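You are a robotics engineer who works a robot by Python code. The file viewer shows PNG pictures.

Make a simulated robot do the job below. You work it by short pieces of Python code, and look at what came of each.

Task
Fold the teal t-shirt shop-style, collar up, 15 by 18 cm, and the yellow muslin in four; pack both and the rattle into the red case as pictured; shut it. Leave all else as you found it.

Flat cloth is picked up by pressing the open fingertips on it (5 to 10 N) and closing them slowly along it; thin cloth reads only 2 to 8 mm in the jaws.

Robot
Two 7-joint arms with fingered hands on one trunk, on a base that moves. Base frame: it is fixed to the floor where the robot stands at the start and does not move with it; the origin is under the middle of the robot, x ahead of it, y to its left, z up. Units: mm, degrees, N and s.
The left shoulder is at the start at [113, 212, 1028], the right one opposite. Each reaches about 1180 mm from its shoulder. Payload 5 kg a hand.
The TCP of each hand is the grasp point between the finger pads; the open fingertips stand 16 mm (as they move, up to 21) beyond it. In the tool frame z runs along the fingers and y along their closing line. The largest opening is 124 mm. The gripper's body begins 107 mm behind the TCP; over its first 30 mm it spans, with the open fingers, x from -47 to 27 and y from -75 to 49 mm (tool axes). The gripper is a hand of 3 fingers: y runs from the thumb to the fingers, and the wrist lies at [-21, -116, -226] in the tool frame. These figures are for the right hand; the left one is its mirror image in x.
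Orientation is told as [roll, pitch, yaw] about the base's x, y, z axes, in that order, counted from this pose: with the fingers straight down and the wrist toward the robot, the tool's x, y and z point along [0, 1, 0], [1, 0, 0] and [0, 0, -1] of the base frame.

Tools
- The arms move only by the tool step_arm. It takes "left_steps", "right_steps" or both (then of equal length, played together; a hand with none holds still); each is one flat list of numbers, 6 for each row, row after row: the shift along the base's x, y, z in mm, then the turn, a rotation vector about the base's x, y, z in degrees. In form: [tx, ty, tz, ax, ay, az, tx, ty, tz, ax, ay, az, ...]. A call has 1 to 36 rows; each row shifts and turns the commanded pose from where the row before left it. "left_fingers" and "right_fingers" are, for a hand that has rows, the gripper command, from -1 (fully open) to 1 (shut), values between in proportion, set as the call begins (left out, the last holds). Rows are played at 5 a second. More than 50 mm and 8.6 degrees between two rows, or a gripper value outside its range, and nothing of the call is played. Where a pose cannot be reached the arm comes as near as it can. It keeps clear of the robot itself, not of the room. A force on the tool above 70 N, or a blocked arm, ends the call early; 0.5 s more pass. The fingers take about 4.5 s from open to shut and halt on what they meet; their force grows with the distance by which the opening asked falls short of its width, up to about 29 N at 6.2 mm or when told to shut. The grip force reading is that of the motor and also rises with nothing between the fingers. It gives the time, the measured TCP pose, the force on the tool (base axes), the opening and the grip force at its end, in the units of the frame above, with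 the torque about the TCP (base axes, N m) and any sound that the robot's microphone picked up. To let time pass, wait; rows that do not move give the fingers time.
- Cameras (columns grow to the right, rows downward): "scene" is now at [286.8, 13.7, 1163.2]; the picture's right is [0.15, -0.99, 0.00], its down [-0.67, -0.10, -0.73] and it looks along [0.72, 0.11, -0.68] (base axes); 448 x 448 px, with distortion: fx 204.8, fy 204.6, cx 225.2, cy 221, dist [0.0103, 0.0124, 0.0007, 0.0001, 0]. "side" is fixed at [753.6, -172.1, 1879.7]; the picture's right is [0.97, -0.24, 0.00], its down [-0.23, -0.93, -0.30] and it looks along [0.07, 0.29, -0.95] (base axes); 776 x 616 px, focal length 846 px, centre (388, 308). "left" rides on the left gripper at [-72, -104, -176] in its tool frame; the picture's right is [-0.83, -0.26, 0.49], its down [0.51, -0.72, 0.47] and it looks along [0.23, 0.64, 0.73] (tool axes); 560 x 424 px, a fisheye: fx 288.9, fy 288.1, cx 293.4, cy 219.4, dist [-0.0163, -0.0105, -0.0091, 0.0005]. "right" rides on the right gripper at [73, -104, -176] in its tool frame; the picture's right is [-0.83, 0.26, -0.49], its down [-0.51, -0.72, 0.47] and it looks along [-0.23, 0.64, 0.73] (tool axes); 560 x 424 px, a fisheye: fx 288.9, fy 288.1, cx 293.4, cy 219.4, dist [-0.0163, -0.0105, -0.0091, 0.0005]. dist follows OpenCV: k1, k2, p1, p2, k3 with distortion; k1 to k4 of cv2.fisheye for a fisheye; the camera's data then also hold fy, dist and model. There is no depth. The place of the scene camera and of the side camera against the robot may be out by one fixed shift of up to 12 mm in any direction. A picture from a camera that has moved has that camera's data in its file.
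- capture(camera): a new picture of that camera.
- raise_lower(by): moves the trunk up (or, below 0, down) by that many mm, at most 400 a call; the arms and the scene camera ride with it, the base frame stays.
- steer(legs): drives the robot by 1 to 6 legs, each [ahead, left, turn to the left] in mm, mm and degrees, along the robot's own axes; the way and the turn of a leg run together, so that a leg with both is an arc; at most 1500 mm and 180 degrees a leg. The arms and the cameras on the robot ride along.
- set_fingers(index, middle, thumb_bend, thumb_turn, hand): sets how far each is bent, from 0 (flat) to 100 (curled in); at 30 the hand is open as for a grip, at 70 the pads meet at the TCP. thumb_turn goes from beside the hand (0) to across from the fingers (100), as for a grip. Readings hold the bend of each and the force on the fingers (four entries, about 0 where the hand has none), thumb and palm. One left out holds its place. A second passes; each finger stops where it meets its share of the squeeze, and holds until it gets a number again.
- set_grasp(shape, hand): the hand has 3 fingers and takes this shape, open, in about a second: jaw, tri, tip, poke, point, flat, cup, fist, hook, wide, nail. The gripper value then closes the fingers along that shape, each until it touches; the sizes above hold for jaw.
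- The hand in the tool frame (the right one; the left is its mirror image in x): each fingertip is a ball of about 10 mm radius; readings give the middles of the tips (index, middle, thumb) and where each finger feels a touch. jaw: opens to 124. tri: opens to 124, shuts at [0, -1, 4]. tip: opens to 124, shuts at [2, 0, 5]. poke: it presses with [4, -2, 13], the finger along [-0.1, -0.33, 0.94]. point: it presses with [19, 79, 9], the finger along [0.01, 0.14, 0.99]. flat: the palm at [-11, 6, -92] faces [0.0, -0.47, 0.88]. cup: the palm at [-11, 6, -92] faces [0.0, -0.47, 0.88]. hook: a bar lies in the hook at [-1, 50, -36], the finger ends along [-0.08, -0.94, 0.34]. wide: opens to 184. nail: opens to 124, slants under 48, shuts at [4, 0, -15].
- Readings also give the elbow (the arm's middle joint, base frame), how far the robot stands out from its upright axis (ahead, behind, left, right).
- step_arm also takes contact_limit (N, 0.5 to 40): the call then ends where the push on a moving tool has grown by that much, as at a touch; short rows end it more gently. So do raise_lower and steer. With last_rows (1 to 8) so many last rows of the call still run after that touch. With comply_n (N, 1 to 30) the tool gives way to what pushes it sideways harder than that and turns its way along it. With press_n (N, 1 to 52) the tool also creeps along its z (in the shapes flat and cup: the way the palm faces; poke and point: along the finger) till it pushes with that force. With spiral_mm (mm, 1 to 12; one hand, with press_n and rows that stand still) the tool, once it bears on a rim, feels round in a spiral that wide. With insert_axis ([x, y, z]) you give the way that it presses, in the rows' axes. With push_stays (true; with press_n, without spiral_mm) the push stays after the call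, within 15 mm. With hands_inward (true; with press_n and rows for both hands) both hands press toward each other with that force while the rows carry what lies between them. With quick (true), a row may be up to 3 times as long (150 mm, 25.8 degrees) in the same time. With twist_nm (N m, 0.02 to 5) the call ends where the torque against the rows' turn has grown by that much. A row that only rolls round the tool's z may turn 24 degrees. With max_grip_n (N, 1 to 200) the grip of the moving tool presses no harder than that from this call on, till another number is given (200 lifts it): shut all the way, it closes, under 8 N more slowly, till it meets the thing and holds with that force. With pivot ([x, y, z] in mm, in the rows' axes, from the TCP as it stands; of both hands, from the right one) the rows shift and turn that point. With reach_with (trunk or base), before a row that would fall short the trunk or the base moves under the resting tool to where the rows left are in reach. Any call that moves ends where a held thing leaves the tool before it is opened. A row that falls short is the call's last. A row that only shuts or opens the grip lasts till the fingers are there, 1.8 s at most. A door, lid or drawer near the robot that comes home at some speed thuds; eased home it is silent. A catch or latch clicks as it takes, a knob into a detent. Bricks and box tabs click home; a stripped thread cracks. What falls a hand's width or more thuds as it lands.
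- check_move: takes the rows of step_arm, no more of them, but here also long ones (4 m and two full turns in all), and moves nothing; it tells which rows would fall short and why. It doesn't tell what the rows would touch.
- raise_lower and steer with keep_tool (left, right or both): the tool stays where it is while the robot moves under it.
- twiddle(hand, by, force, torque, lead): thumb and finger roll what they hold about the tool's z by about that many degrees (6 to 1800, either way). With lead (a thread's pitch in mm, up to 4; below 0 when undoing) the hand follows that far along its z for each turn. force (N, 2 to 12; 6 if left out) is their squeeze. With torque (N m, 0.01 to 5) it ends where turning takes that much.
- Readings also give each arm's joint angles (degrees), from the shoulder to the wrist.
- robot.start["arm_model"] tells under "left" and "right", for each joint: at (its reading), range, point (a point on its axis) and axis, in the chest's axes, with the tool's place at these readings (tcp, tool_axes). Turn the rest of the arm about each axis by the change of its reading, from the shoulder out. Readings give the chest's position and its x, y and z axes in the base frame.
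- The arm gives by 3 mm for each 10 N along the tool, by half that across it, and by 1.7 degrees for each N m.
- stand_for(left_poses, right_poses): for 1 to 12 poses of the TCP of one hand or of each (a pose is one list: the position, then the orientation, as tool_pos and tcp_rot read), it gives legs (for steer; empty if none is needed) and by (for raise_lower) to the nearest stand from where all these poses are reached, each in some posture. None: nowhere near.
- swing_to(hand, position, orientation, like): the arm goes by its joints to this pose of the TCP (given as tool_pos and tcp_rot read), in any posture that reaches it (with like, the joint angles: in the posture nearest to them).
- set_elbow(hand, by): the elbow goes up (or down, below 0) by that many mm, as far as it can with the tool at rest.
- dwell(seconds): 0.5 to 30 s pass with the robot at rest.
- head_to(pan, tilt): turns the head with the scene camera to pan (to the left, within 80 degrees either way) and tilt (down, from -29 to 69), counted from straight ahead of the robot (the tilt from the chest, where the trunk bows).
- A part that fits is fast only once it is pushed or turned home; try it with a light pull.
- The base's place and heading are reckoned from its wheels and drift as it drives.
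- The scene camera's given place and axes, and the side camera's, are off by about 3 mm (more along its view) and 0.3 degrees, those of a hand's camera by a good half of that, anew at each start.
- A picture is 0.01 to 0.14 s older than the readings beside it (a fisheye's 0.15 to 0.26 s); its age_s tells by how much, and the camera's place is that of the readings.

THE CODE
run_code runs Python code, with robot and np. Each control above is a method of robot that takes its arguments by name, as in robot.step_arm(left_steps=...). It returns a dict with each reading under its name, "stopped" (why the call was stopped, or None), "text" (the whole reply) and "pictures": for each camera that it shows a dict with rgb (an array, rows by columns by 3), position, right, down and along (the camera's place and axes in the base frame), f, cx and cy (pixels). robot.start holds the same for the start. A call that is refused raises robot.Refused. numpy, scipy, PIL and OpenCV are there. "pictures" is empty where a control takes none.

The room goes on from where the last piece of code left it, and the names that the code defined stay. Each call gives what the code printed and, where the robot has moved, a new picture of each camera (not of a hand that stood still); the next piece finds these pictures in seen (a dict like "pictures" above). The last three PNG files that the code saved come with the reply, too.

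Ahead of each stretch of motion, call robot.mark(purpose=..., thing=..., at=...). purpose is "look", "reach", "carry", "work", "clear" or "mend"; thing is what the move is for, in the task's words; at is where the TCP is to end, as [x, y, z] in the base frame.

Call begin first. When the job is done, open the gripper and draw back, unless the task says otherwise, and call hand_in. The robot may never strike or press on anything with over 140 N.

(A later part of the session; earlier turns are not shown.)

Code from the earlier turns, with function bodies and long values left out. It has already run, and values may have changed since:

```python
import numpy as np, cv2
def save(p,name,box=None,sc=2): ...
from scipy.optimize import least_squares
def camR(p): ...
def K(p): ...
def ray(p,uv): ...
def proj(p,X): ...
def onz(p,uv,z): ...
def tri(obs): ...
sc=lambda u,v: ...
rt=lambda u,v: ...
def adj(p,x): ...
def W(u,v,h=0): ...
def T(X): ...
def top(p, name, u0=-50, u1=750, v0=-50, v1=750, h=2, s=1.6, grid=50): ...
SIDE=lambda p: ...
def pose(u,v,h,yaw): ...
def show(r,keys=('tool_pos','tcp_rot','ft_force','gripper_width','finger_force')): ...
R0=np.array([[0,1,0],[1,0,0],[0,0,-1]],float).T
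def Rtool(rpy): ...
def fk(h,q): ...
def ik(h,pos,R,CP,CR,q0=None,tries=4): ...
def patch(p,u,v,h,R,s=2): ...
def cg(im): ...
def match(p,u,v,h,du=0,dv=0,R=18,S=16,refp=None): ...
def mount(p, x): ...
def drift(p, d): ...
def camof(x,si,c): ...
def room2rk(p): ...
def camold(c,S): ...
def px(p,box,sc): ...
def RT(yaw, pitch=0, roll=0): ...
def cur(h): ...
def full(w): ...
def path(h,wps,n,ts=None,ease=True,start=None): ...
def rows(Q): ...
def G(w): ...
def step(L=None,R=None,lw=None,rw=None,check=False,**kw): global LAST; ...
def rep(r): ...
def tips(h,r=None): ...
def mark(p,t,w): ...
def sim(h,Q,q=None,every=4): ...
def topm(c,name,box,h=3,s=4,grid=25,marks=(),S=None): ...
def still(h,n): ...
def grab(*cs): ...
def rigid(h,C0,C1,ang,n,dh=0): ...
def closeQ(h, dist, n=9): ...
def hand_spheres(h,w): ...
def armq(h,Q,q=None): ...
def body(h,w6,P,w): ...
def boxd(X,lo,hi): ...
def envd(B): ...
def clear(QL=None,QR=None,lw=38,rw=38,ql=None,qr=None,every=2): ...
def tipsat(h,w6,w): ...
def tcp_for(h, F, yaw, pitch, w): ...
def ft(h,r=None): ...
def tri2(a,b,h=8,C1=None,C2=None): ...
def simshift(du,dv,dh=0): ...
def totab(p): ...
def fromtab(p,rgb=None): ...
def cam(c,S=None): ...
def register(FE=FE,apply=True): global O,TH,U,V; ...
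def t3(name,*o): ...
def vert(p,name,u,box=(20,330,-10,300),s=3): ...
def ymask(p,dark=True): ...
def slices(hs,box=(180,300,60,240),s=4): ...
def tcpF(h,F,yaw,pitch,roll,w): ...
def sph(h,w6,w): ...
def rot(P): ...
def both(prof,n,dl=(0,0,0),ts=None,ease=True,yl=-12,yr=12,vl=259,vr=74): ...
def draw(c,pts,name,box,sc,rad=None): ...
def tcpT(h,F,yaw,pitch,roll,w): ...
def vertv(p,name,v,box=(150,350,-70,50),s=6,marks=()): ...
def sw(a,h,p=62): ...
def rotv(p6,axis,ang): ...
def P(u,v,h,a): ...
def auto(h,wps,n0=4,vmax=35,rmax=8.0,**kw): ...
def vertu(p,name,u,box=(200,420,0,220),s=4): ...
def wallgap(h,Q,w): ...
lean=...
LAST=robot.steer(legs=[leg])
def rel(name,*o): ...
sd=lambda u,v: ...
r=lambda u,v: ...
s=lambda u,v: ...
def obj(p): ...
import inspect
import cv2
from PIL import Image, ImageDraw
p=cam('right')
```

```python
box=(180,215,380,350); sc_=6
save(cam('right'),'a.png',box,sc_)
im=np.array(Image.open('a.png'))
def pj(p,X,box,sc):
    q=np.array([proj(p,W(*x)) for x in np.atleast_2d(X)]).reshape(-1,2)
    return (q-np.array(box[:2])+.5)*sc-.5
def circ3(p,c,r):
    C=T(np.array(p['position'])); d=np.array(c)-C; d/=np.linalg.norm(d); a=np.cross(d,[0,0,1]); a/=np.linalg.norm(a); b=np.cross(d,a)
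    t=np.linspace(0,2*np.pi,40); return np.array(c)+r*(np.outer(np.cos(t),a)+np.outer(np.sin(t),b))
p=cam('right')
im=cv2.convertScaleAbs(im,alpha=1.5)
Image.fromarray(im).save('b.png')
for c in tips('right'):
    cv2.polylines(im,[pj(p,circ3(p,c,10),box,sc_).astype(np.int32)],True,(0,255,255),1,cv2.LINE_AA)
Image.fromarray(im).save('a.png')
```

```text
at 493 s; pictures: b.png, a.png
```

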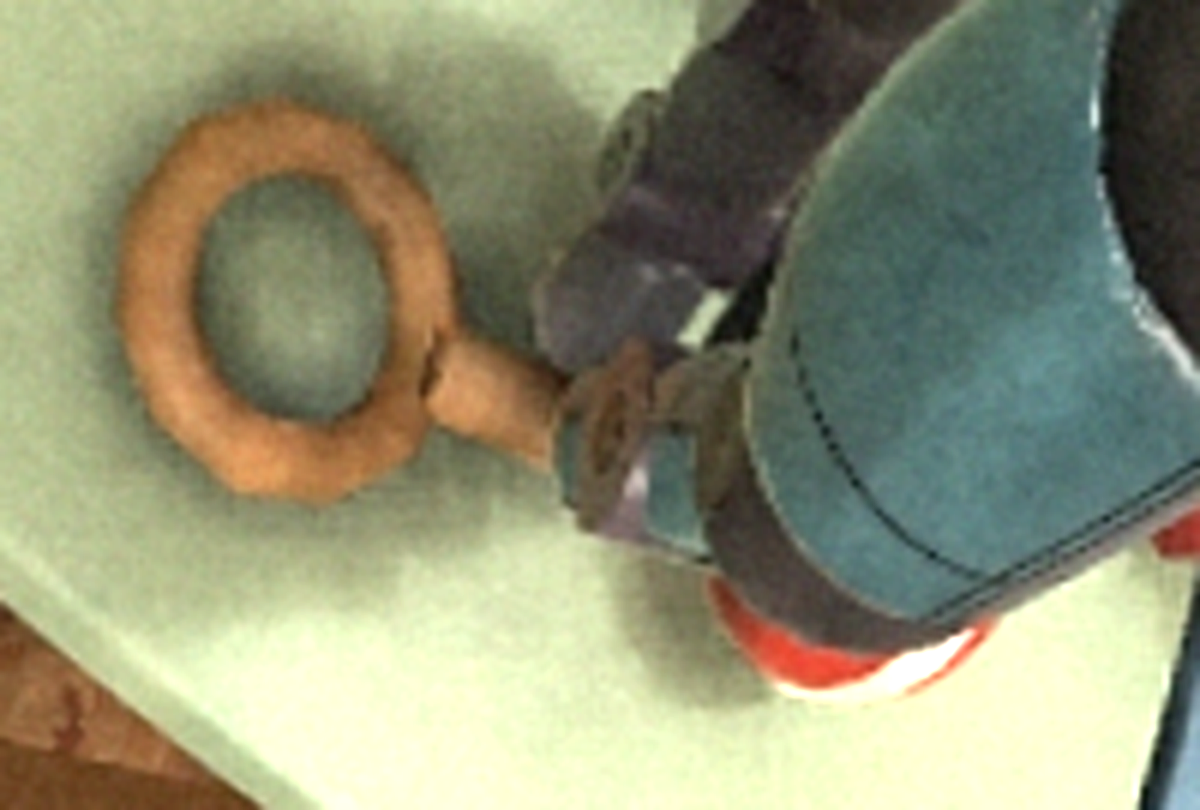

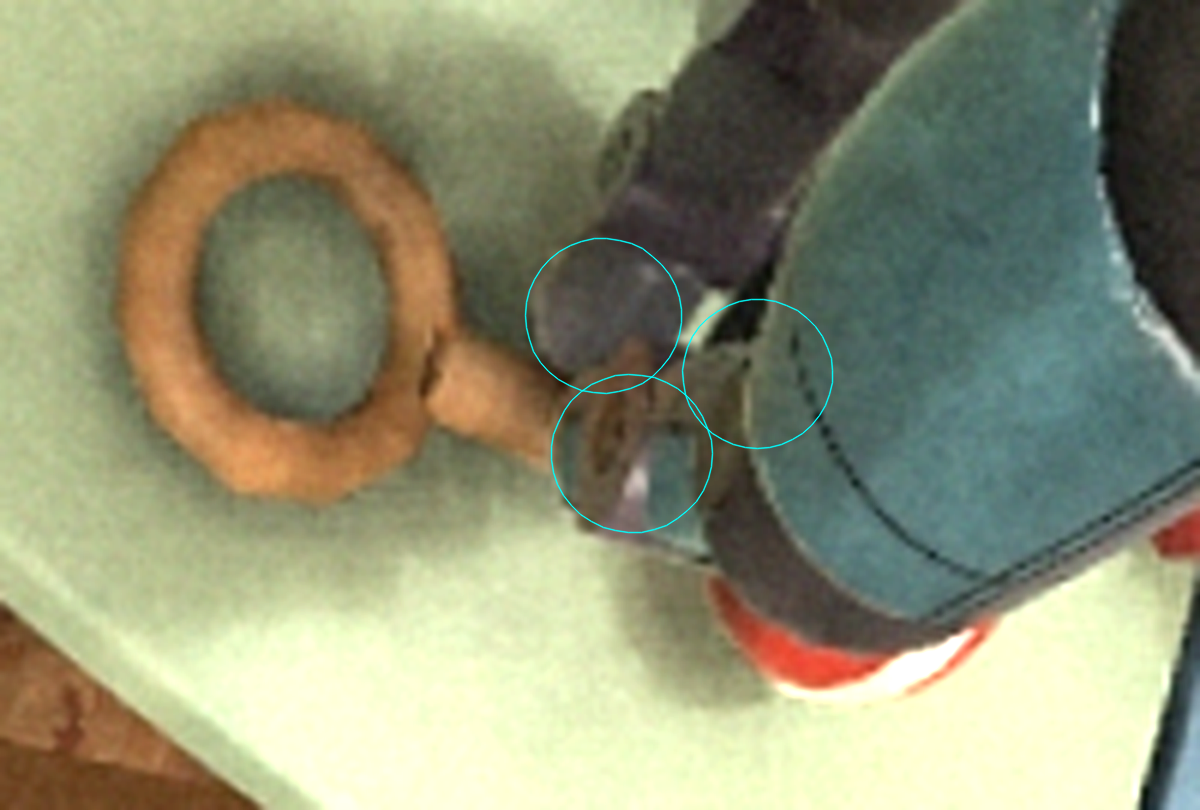

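```python
Pp_=px(p,box,sc_)
outer=[(118,290),(135,200),(190,125),(275,98),(360,120),(430,200),(456,290),(410,455),(330,500),(235,492),(165,435),(128,365)]
inner=[(198,270),(225,200),(295,175),(360,215),(390,300),(368,385),(305,420),(235,395),(203,335)]
hand_=[(470,332),(520,352),(560,375),(445,425),(495,448),(545,470)]
ballp=[(708,590),(735,645),(780,685),(845,703),(915,693),(965,660),(1000,625)]
C=T(np.array(p['position']))
def rs(L): return np.array([T(np.array(p['position'])+100*ray(p,Pp_(*q)[1]))-C for q in L])/100
def model(x,dh):
    bu,bv,ang,L,R,r,rh=x
    sl=np.arcsin((24-r)/(L+R)); a=np.radians(ang)
    ax=np.array([np.cos(a)*np.cos(sl),np.sin(a)*np.cos(sl),np.sin(sl)]); sd_=np.array([-np.sin(a),np.cos(a),0])
    b=np.array([bu,bv,24+dh]); return b,ax,sd_,b-L*ax
def resid(x,dh):
    b,ax,sd_,rc=model(x,dh); R,r,rh=x[4:]
    t=np.linspace(0,2*np.pi,720); ring=rc+R*(np.outer(np.cos(t),ax)+np.outer(np.sin(t),sd_))
    e=[]
    for d in rs(outer+inner): e.append(np.linalg.norm(np.cross(ring-C,d),axis=1).min()-r)
    for d in rs(hand_): n=np.cross(d,ax); n/=np.linalg.norm(n); e.append(abs((b-C)@n)-rh)
    for d in rs(ballp): e.append(np.linalg.norm(np.cross(b-C,d))-24)
    return np.array(e)
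for dh in (0,3,5,7):
    s_=least_squares(resid,[519,74,16,96,20,5,6],args=(dh,),diff_step=1e-3)
    b,ax,sd_,rc=model(s_.x,dh)
    print(dh,s_.x.round(1),rc.round(1),np.abs(s_.fun).max().round(2),s_.fun.std().round(2),'s=46:',(b-46*ax).round(1))
```

```text
0 [519.4  76.4  16.3  97.1  19.9   4.9   6.4] [427.4  49.5   8.1] 1.71 0.75 s=46: [475.8  63.6  16.5]
3 [516.1  74.5  16.6  95.2  19.6   4.8   6.3] [426.2  47.7  11.1] 1.69 0.77 s=46: [472.7  61.6  19.3]
5 [513.9  73.2  16.7  93.9  19.3   4.7   6.2] [425.4  46.6  13. ] 1.67 0.79 s=46: [470.5  60.2  21.2]
7 [511.7  71.9  16.9  92.5  19.1   4.7   6.1] [424.5  45.4  15. ] 1.65 0.81 s=46: [468.4  58.8  23. ]
at 493 s; pictures: none, as the robot has not moved
```

```python
x=np.array([515.5,74.2,16.6,95,19.6,4.8,6.3]); b,ax,sd_,rc=model(x,3.5)
gp=b-49*ax; print(gp)
# tips' mid-point (tool z +4.5) over the axis
tg=np.array([gp[0],gp[1],27,106.6,0,-8.])
tp=tipsat('right',tg,32); print(tp)
off=(tp[2]+ (tp[0]*16+tp[1]*9)/25)/2-np.r_[gp[:2],0]; print(off)
tg[:2]-=off[:2]; print(tg)
c=cur('right')
Q=np.vstack([[c]*3,path('right',[tg],6)])
step(None,Q,check=True)
print([np.linalg.norm(tipsat('right',q,32)[1]-b).round(1) for q in Q[3:]], np.linalg.norm(tipsat('right',tg-[0,0,6,0,0,0],12)[1]-b))
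mark('mend','rattle',tg)
step(None,Q,rw=32)
grab('right','side')
print(tips('right'))
topm('right','a.png',(380,570,-10,140),h=19,s=5,grid=10)
save(cam('right'),'b.png',(170,190,400,370),5)
```

```text
[469.2  60.4  19.3]
[[453.8  82.9  21.8]
 [477.5  90.   25.3]
 [477.   35.6  24. ]]
[ 0.5  0.1 23.5]
[468.7  60.3  27.  106.6   0.   -8. ]
right_steps 9 2.4 3.0
every row is in reach
[np.float64(44.4), np.float64(43.9), np.float64(43.2), np.float64(42.5), np.float64(42.0), np.float64(41.7), np.float64(41.6)] 37.05596402090195
t 496.0 stopped None {}
  left [300.3 659.6 170.  -30.3   9.7  -0.1] F [0.0, -0.1, -0.8] w 19.6 gf 0.0 ff [0.0, 0.0, 0.0, 0.0, 0.0, 0.0]
  right [469.5  60.2  27.  106.5  -0.1  -8.1] F [-0.2, -0.2, -0.1] w 29.8 gf 0.1 ff [0.1, 0.1, 0.1, 0.0, 0.0, 0.1]
[[454.5  82.3  20.9]
 [478.5  88.6  24.5]
 [477.7  34.2  22.6]]
at 496 s; pictures: scene, right, side, a.png, b.png
```

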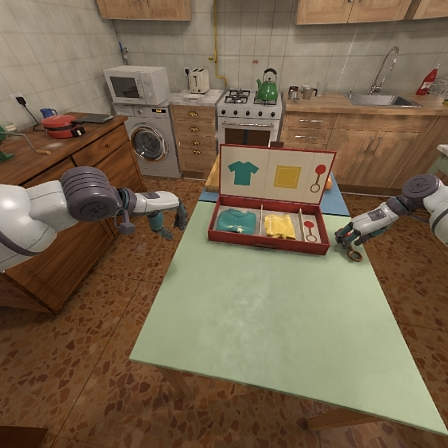

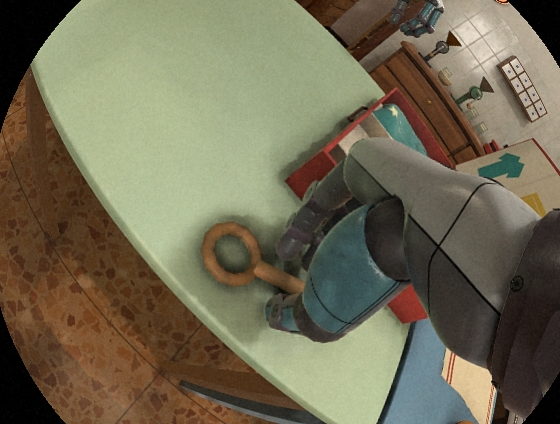

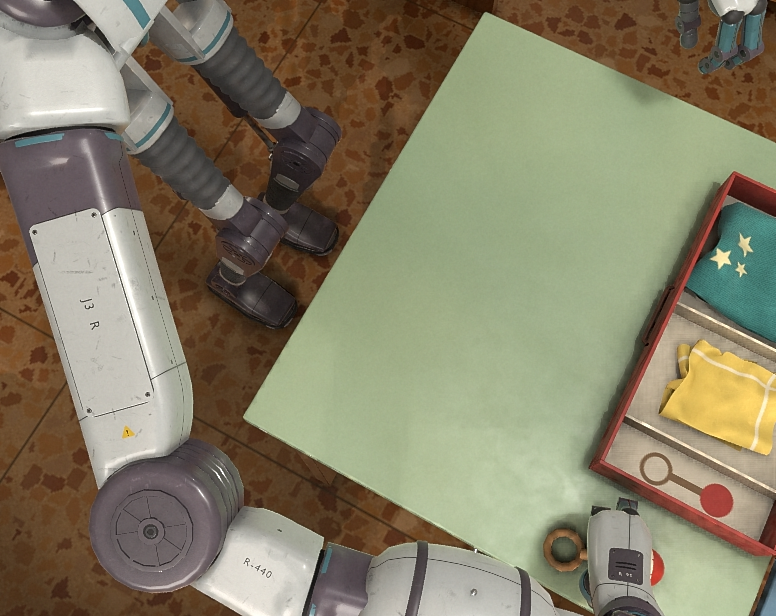

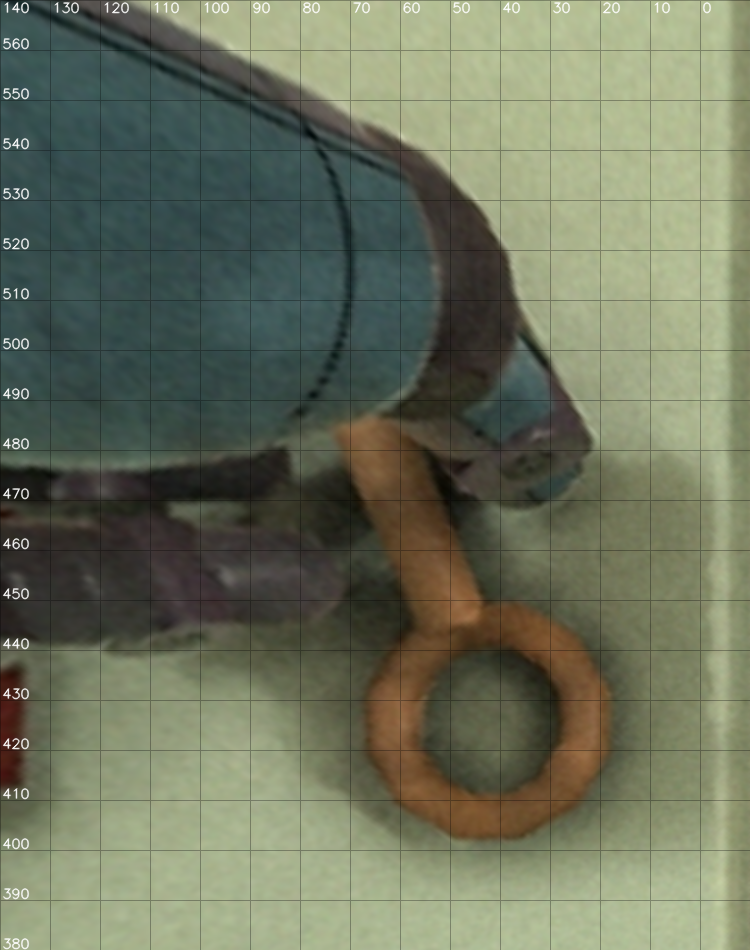

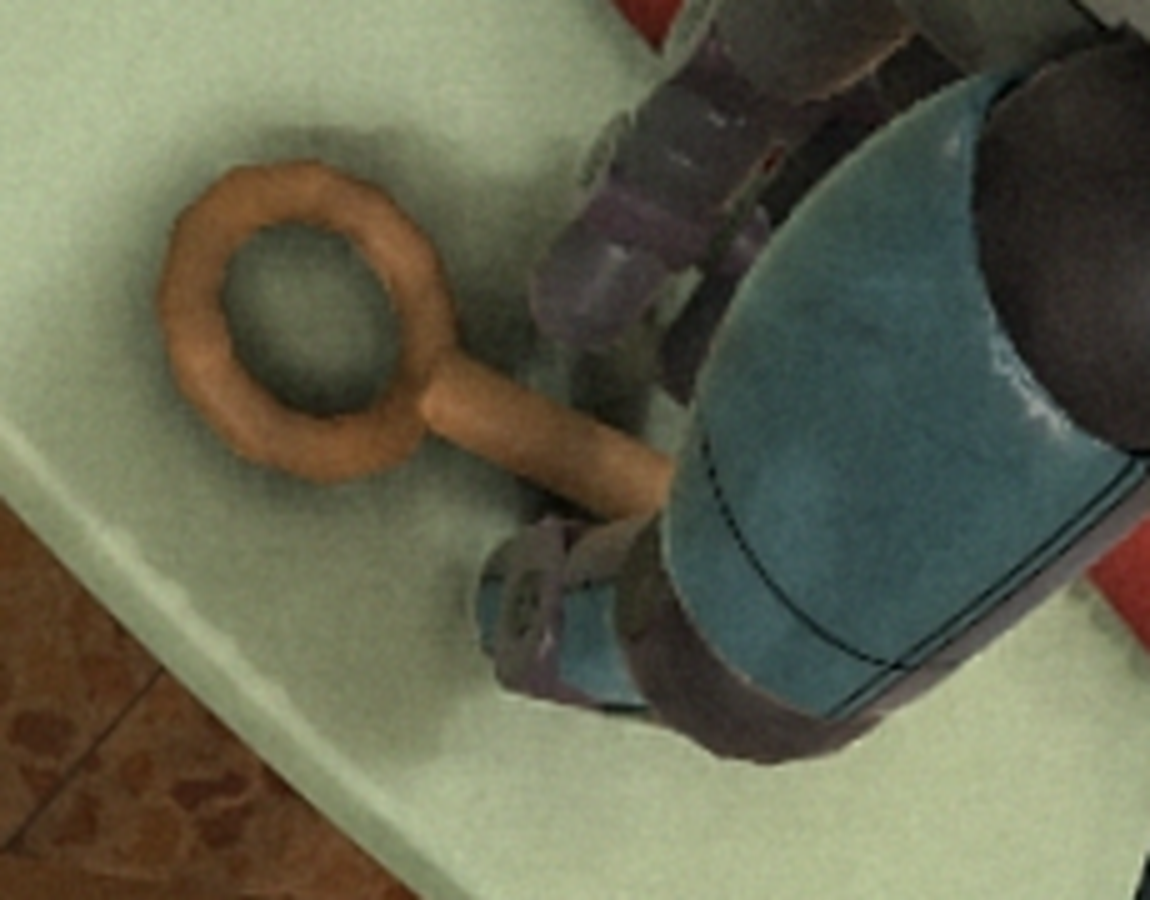

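```python
c=cur('right')
Q=path('right',[c-[0,0,9,0,0,0]],7,ease=False)
step(None,Q,contact_limit=2.0)
print(tips('right')); print(LAST['text'].split('\n')[-2:])
```

```text
t 498.1 stopped stopped in row 7 (right hand): the force on the tool changed by as much as was asked; the commanded pose now lies on the row's line, as far along as the tool got {}
  left [300.2 659.6 170.1 -30.3   9.7  -0.1] F [0.1, -0.2, -0.9] w 19.6 gf 0.0 ff [0.1, 0.0, 0.1, 0.1, 0.1, 0.1]
  right [468.1  60.5  20.3 106.5  -0.   -8.1] F [-0.1, -0.2, 0.0] w 32.5 gf 0.1 ff [0.0, 0.1, 0.0, 0.0, 0.0, 0.1]
[[452.4  83.2  15.1]
 [477.1  88.9  17.8]
 [476.4  34.4  15.8]]
['head pan, tilt: [8.6, 43.0]', "stopped in row 7 (right hand): the force on the tool changed by as much as was asked; the commanded pose now lies on the row's line, as far along as the tool got"]
at 498 s; pictures: scene, right, side
```

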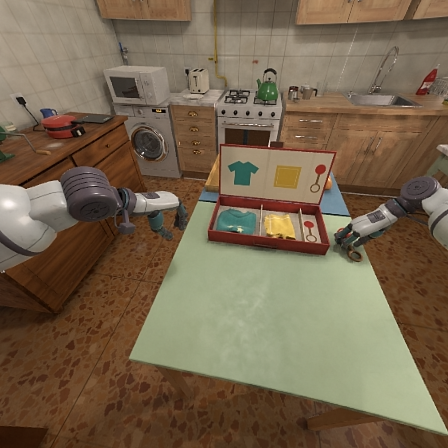

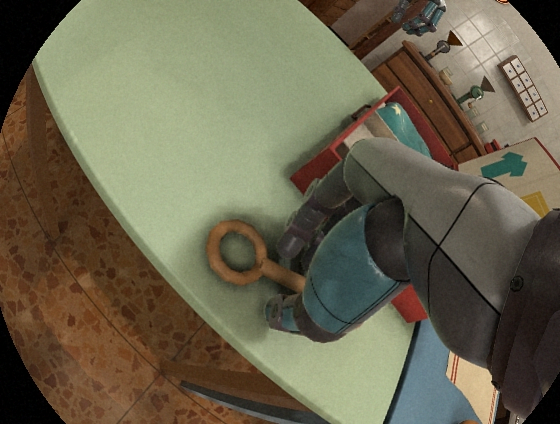

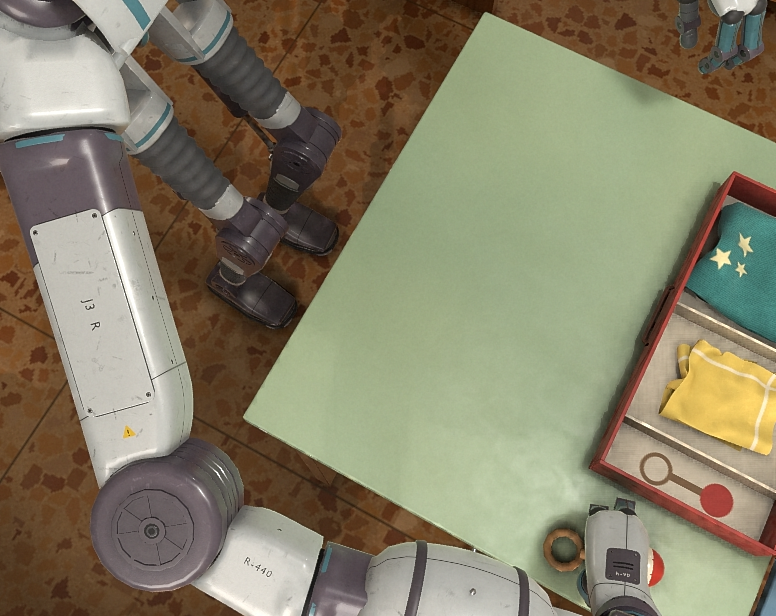

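```python
step(None,still('right',9),rw=0,max_grip_n=7)
print(tips('right')); print('\n'.join(l for l in LAST['text'].split('\n') if l.startswith('right')))
grab('right')
save(cam('right'),'b.png',(170,190,400,370),5)
```

```text
t 501.6 stopped None {}
  left [300.2 659.5 170.1 -30.3   9.7  -0.1] F [0.0, -0.1, -0.8] w 19.6 gf 0.2 ff [0.0, 0.1, 0.1, 0.0, 0.0, 0.0]
  right [468.3  60.5  20.4 106.5  -0.   -8.1] F [-0.2, -0.1, 0.1] w 8.5 gf 7.0 ff [4.1, 2.2, 0.0, 0.1, 6.1, 0.0]
[[457.3  70.9  14.4]
 [479.1  77.3  17.5]
 [473.5  45.3  17.5]]
right_tool_pos: [987.9, -216.2, 812.6]
right_tcp_rot: [-8.1, 0.0, 62.8]
right_ft_force: [-0.2, -0.1, 0.1]
right_mean force: [-0.14, -0.11, 0.15]
right_moment: [-0.01, -0.05, 0.0]
right_gripper_width: 8.5
right_finger_force: 7.0
right_shape: jaw
right_bend: [68.0, 68.0, 67.0, 100.0]
right_finger forces: [4.1, 2.2, 0.0, 0.1, 6.1, 0.0]
right_fingertips: [[8.3, 13.1, 4.9], [-14.6, 13.1, 5.0], [-0.3, -16.0, 3.0]]
right_touch: [[8.1, 5.2, 6.2], [-15.5, 4.2, 4.9], [-1.0, -8.1, 6.1]]
right_joint angles: [83.7, 47.5, -60.0, 64.7, 106.6, -81.9, -100.2]
right_elbow: [564.0, -62.8, 1085.9]
right joints allow a turn about the tool's z of: [250.0, -90.0]
at 502 s; pictures: scene, right, side, b.png
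```

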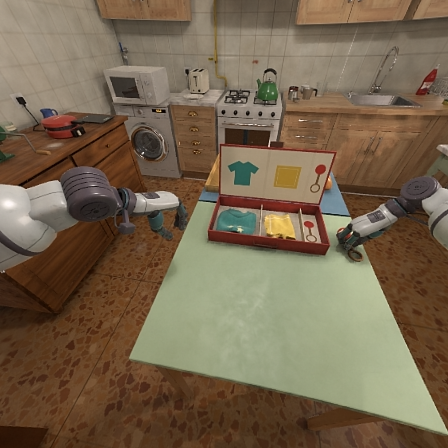

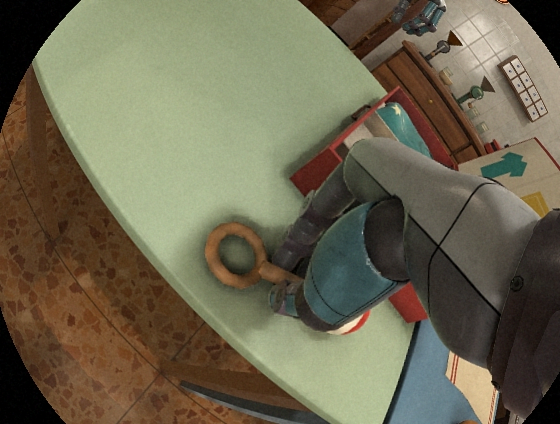

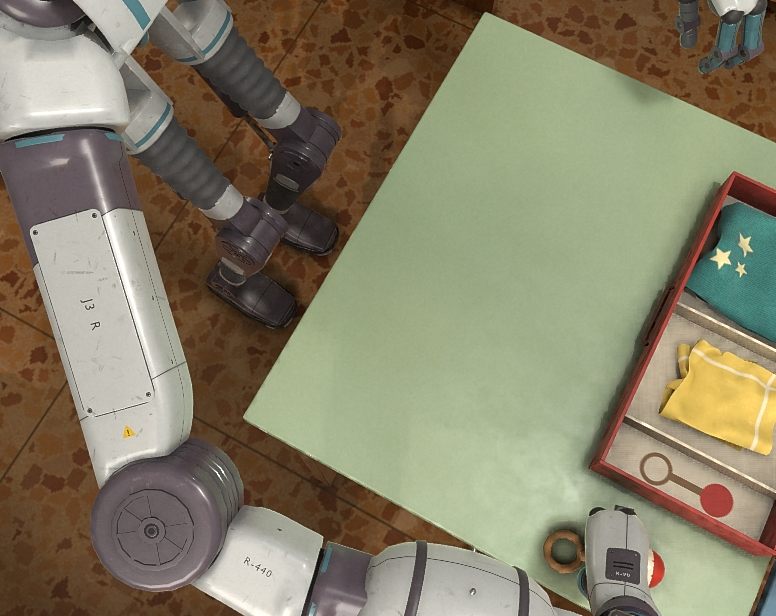

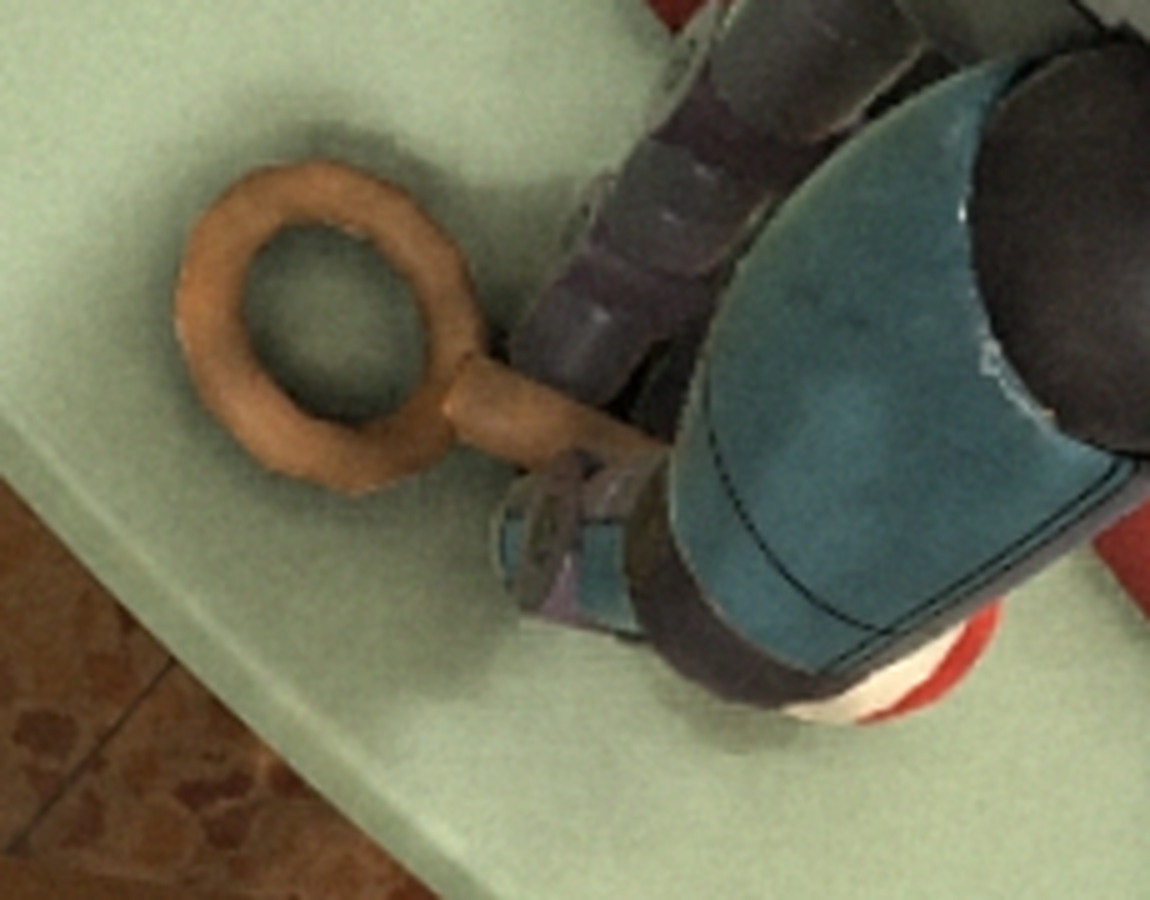

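```python
c=cur('right')
R_=RT(*c[3:])
bT=W(*b); 
ballT=R_.inv().apply(W(*(np.array([468.3,60.5,0])+[0,0,0]))-W(468.3,60.5,0)) # placeholder, set below
axis0=np.array([469.3,59.0,14.5])   # handle axis at the thumb, told frame, from the touch points
ballT=R_.inv().apply(W(*(axis0+49*ax))-W(*c[:3])); ringT=R_.inv().apply(W(*(axis0-46*ax))-W(*c[:3]))
print(obj(c))
mark('carry','rattle',(525,198,60))
Q=path('right',[c+[0,0,22,0,0,0]],6)
step(None,Q)
print('\n'.join(l for l in LAST['text'].split('\n') if l.startswith('right')))
grab('right','left')
save(cam('right'),'b.png',(170,190,400,370),5)
save(cam('left'),'a.png',(390,20,500,90),10)
```

```text
(array([515.6,  72.8,  22.7]), array([425.8,  46. ,   6.8]))
t 503.1 stopped None {}
  left [300.2 659.6 170.1 -30.3   9.7  -0.1] F [0.1, -0.1, -0.7] w 19.6 gf 0.0 ff [0.0, 0.0, 0.0, 0.0, 0.1, 0.0]
  right [468.4  60.3  42.1 106.5  -0.1  -8.1] F [0.2, 0.2, -0.5] w 8.5 gf 6.7 ff [4.2, 2.0, 0.1, 0.0, 6.2, 0.1]
right_tool_pos: [987.9, -216.4, 834.3]
right_tcp_rot: [-8.1, 0.1, 62.8]
right_ft_force: [0.2, 0.2, -0.5]
right_moment: [-0.04, 0.01, 0.01]
right_gripper_width: 8.5
right_finger_force: 6.7
right_shape: jaw
right_bend: [68.0, 68.0, 67.0, 100.0]
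right_finger forces: [4.2, 2.0, 0.1, 0.0, 6.2, 0.1]
right_fingertips: [[8.3, 13.1, 4.9], [-14.6, 13.1, 5.0], [-0.3, -16.0, 3.0]]
right_touch: [[7.8, 4.6, 5.7], [-15.0, 5.3, 4.6], [0.3, -8.3, 6.0]]
right_joint angles: [84.6, 48.2, -59.3, 66.1, 106.6, -83.1, -98.6]
right_elbow: [560.0, -66.0, 1094.0]
right joints allow a turn about the tool's z of: [240.0, -90.0]
at 503 s; pictures: scene, right, side, b.png, a.png
```

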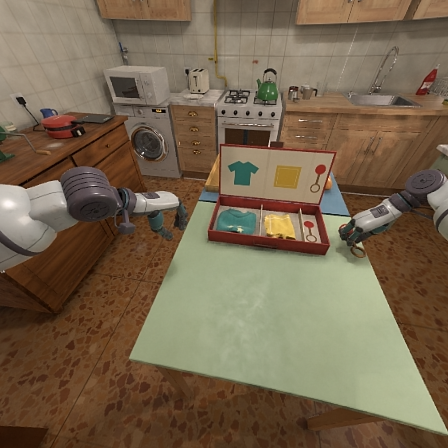

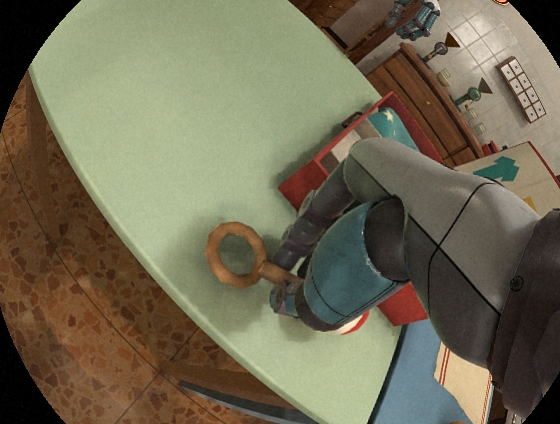

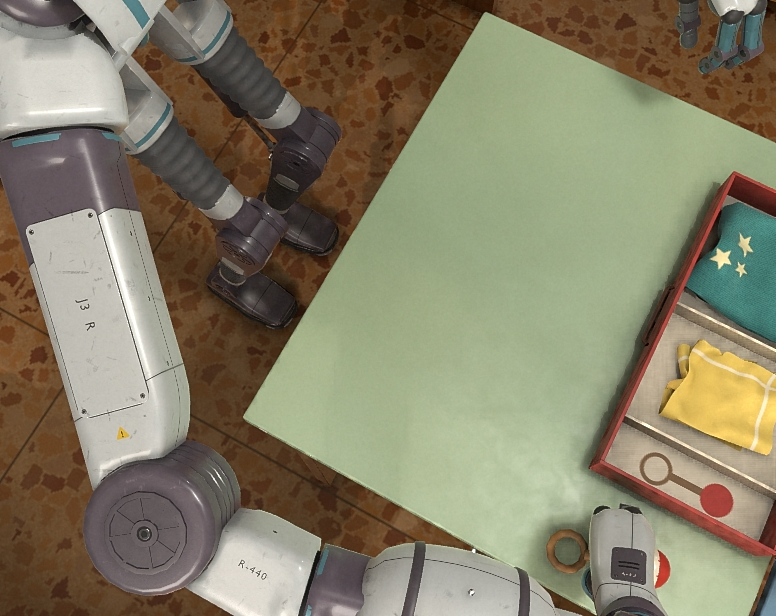

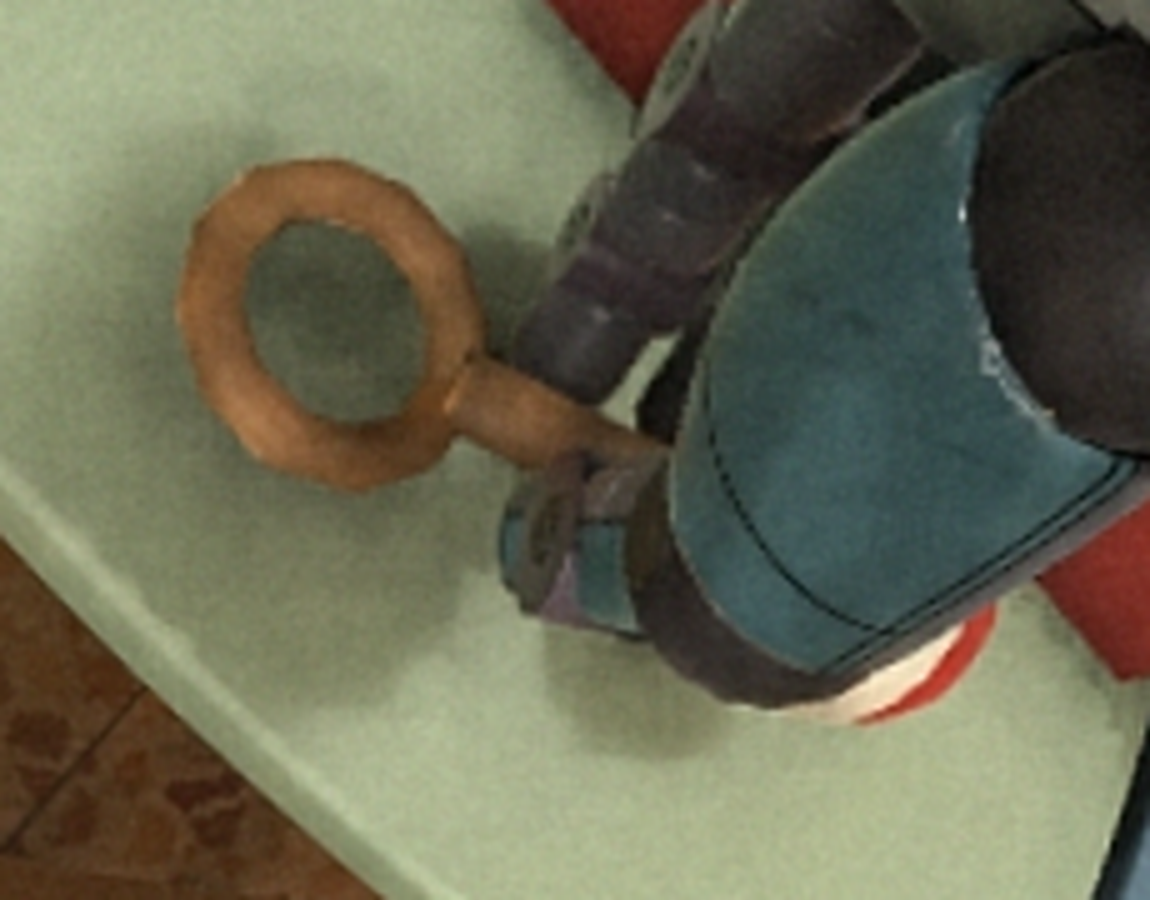

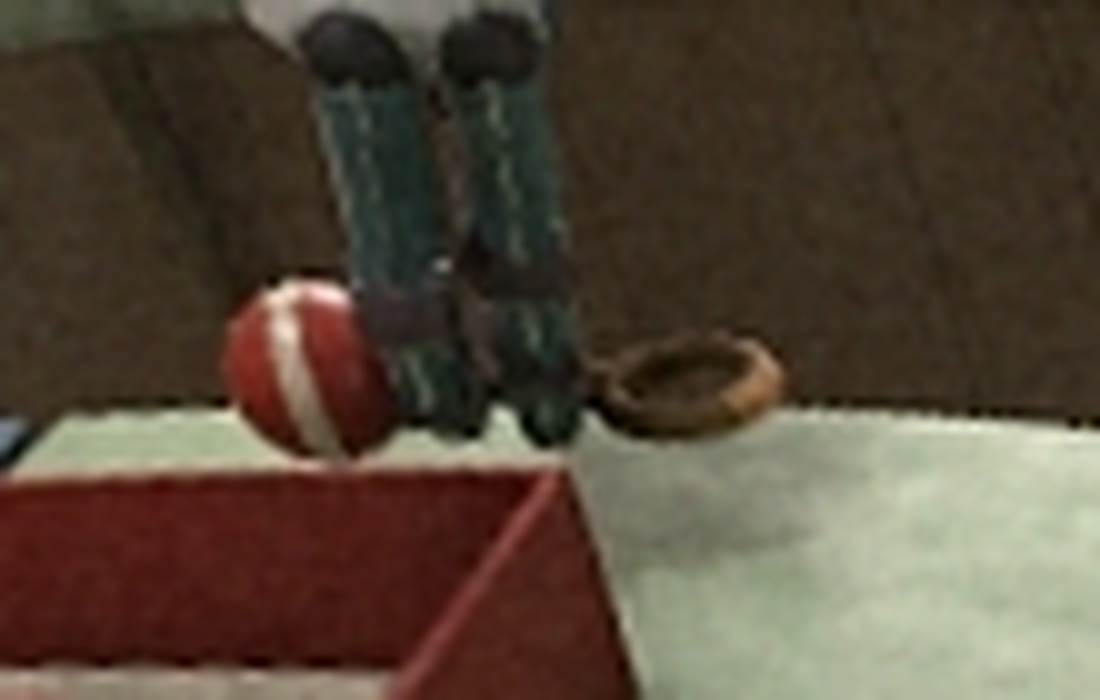

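```python
p=cam('right'); C=T(np.array(p['position'])); c=cur('right')
Pp_=px(p,(170,190,400,370),5)
outer=[(178,310),(192,235),(245,175),(320,157),(390,178),(455,240),(485,320),(430,465),(360,490),(290,475),(230,435),(193,370)]
inner=[(247,290),(270,240),(325,222),(385,255),(422,320),(415,390),(360,425),(295,400),(257,350)]
hand_=[(500,365),(560,392),(630,425),(470,443),(520,466)]
ballp=[(997,620),(975,665),(925,708),(860,725),(800,715)]
def mod2(x):
    bu,bv,bh,ang,sl,ro=x; a=np.radians(ang); sl=np.radians(sl); ro=np.radians(ro)
    ax=np.array([np.cos(a)*np.cos(sl),np.sin(a)*np.cos(sl),np.sin(sl)]); s0=np.array([-np.sin(a),np.cos(a),0]); s1=np.cross(ax,s0)
    b=np.array([bu,bv,bh]); return b,ax,s0*np.cos(ro)+s1*np.sin(ro),b-96*ax
M=RT(*c[3:]).as_matrix()@R0
t1=T(W(*c[:3])+M@np.array([8,-1.7,6.5])); t2=T(W(*c[:3])+M@np.array([-15,-1.7,5.8]))
def res2(x):
    b,ax,sd_,rc=mod2(x); R,r,rh=19.7,4.85,6.3
    t=np.linspace(0,2*np.pi,720); ring=rc+R*(np.outer(np.cos(t),ax)+np.outer(np.sin(t),sd_)); e=[]
    for d in rs(outer+inner): e.append(np.linalg.norm(np.cross(ring-C,d),axis=1).min()-r)
    for d in rs(hand_): n=np.cross(d,ax); n/=np.linalg.norm(n); e.append(abs((b-C)@n)-rh)
    for d in rs(ballp): e.append(np.linalg.norm(np.cross(b-C,d))-24)
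    for t_ in (t1,t2): e+=list(0.7*np.cross(t_-b,ax))
    return np.array(e)
s_=least_squares(res2,[515,73,44,16,8,0.5],diff_step=1e-3); print(s_.x.round(1),s_.fun.std().round(2))
b,ax,sd_,rc=mod2(s_.x); print(b.round(1),rc.round(1),obj(c))
R_=RT(*c[3:]); ballT=R_.inv().apply(W(*b)-W(*c[:3])); ringT=R_.inv().apply(W(*rc)-W(*c[:3]))
for a in (10,16,20,24):
  for pit in (0,-5,-10):
    best=None
    for v in range(190,208,2):
      for h in range(44,80,1):
        q=np.array(lean(522,v,h,90,pit,a))
        if wallgap('right',[q],18)>=1.5:
            if best is None or h<best[0]: best=(h,v,q)
            break
    h,v,q=best; M=RT(*q[3:]).as_matrix()@R0; wr=T(W(*q[:3])+M@np.array([-21,-116,-226]))
    print(a,pit,h,v,[o.round(0) for o in obj(q)],round(np.linalg.norm(wr-[-259,204,460])))
```

```text
[519.2  74.8  44.1  17.3   7.6   3.2] 0.64
[519.2  74.8  44.1] [428.4  46.4  31.5] (array([515.7,  72.7,  44.4]), array([426. ,  45.9,  28.5]))
10 0 58 200 [array([573., 199.,  44.]), array([478., 198.,  61.])] 869
10 -5 57 198 [array([573., 197.,  43.]), array([479., 196.,  60.])] 867
10 -10 57 196 [array([573., 194.,  43.]), array([479., 193.,  61.])] 864
16 0 59 200 [array([571., 199.,  39.]), array([479., 198.,  67.])] 892
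16 -5 58 198 [array([571., 197.,  38.]), array([479., 196.,  66.])] 891
16 -10 59 196 [array([571., 194.,  39.]), array([479., 193.,  67.])] 889
20 0 59 200 [array([570., 199.,  36.]), array([480., 198.,  70.])] 908
20 -5 59 198 [array([570., 197.,  36.]), array([480., 196.,  70.])] 907
20 -10 60 196 [array([570., 194.,  37.]), array([480., 193.,  71.])] 906
24 0 60 200 [array([568., 199.,  34.]), array([481., 198.,  74.])] 923
24 -5 60 198 [array([568., 197.,  34.]), array([481., 196.,  74.])] 922
24 -10 60 196 [array([568., 194.,  34.]), array([481., 193.,  74.])] 922
at 503 s; pictures: none, as the robot has not moved
```

```python
wps=[(474,68,88,104,0,-4),(500,140,120,96,0,8),(523,196,108,90.5,-1,19),lean(527,199.5,80,90,-2,21)]
Q=auto('right',wps,vmax=24)
print(len(Q))
for q in Q: print(q.round(0),[o.round(0) for o in obj(q)],wallgap('right',[q],10))
Qd=np.vstack([Q,path('right',[lean(527,199.5,57,90,-2,21)],6,start=Q[-1])[1:]])
step(None,Qd,check=True)
clear(None,Qd,20,10,every=2)
```

```text
14
[468.  60.  42. 107.  -0.  -8.] [array([519.,  75.,  44.]), array([428.,  46.,  32.])] 37.6
[469.  61.  55. 106.  -0.  -7.] [array([520.,  75.,  56.]), array([429.,  47.,  45.])] 43.3
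[471.  63.  71. 105.  -0.  -6.] [array([522.,  76.,  71.]), array([430.,  50.,  62.])] 49.0
[473.  67.  86. 104.  -0.  -4.] [array([525.,  79.,  84.]), array([432.,  55.,  78.])] 53.3
[477.  75.  96. 103.   0.  -2.] [array([529.,  86.,  93.]), array([435.,  63.,  90.])] 54.6
[483.  91. 107. 101.   0.   0.] [array([535., 100., 101.]), array([441.,  81., 103.])] 51.9
[490. 112. 115.  99.   0.   4.] [array([542., 119., 107.]), array([447., 103., 113.])] 45.2
[498. 134. 120.  97.   0.   7.] [array([549., 139., 108.]), array([454., 127., 120.])] 42.1
[505. 153. 119.  95.  -0.  10.] [array([556., 157., 105.]), array([462., 148., 123.])] 41.3
[513. 174. 117.  92.  -0.  14.] [array([563., 176.,  99.]), array([470., 170., 123.])] 41.9
[519. 190. 112.  91.  -1.  17.] [array([568., 190.,  92.]), array([477., 187., 121.])] 39.6
[523. 196. 107.  91.  -1.  19.] [array([571., 196.,  85.]), array([481., 194., 117.])] 37.2
[526. 199.  94.  91.  -1.  20.] [array([573., 198.,  71.]), array([483., 197., 105.])] 27.3
[527. 200.  80.  91.  -2.  21.] [array([574., 199.,  56.]), array([485., 197.,  91.])] 18.2
right_steps 19 23.9 4.3
every row is in reach
{'hands': (409, (2, 2), 12), 'Rwalls': (6, 5, 19), 'Rlid': (12, 20, 18)}
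at 503 s; pictures: scene, side
```

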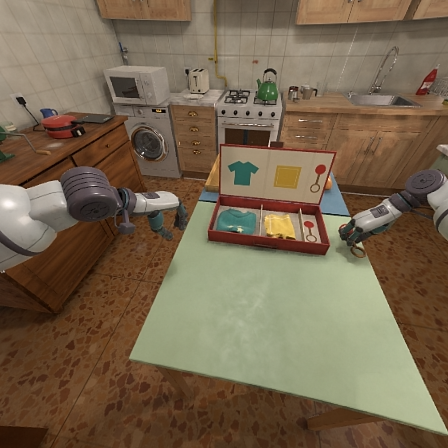

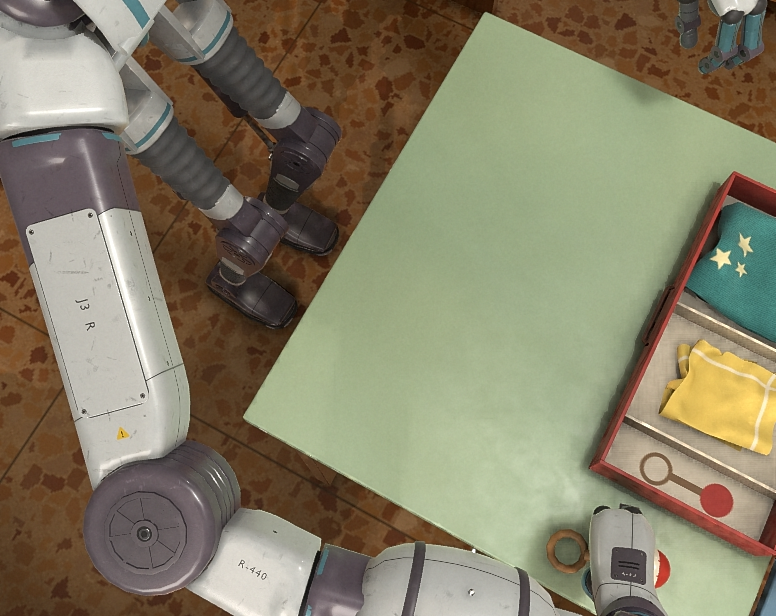

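```python
wps=[(474,68,88,104,0,-4),(499,140,120,96,-1,8),(520,194,110,90.5,-3,18),lean(524,198,88,90,-4,20.5)]
Q=auto('right',wps,vmax=22)
Qd=np.vstack([Q,path('right',[lean(524,198,57,90,-4,20.5)],6,start=Q[-1])[1:]])
clear(None,Qd,20,10,every=2)
B_=body('right',Qd[-1],armq('right',Qd[-1:],None)[0][1],10); print(B_[17:24].round(0))
step(None,Q)
print('\n'.join(l for l in LAST['text'].split('\n') if l.startswith('right')))
grab('right','left','side')
print(obj(cur('right')))
save(cam('right'),'a.png',None,2)
save(cam('left'),'b.png',(340,10,480,130),7)
topm('side','c.png',(400,660,130,280),h=58,s=4,grid=10)
```

```text
{'hands': (407, (2, 2), 12), 'Rwalls': (7, 5, 20), 'Rlid': (9, 20, 20)}
[[520. 107. 254.  27.]
 [557. 107. 260.  12.]
 [610. 128. 225.  48.]
 [626.  98. 268.  68.]
 [530.  92. 282.  50.]
 [438.  85. 296.  78.]
 [320.  77. 313.  50.]]
t 506.4 stopped None {}
  left [300.4 659.5 170.1 -30.3   9.7   0. ] F [0.1, -0.2, -0.6] w 19.6 gf 0.1 ff [0.0, 0.0, 0.0, 0.1, 0.0, 0.1]
  right [524.8 198.4  88.4  91.5  -3.6  20.6] F [0.2, 0.1, -0.4] w 8.8 gf 7.2 ff [4.1, 1.9, 0.0, 0.0, 5.9, 0.0]
right_tool_pos: [1124.1, -155.6, 880.6]
right_tcp_rot: [20.6, 3.6, 47.8]
right_ft_force: [0.2, 0.1, -0.4]
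right_moment: [-0.02, 0.04, 0.01]
right_gripper_width: 8.8
right_finger_force: 7.2
right_shape: jaw
right_bend: [68.0, 68.0, 67.0, 100.0]
right_finger forces: [4.1, 1.9, 0.0, 0.0, 5.9, 0.0]
right_fingertips: [[8.3, 13.1, 4.9], [-14.6, 13.1, 5.0], [-0.3, -16.0, 3.0]]
right_touch: [[7.7, 4.8, 5.0], [-15.3, 4.8, 4.7], [0.2, -7.9, 4.9]]
right_joint angles: [98.4, 22.8, -65.5, 34.2, 103.1, -98.5, -72.8]
right_elbow: [782.0, -24.9, 1134.0]
right joints allow a turn about the tool's z of: [210.0, -10.0]
(array([572.2, 197.6,  64.9]), array([482.7, 196.1,  99.5]))
at 506 s; pictures: scene, right, side, a.png, b.png, c.png
```

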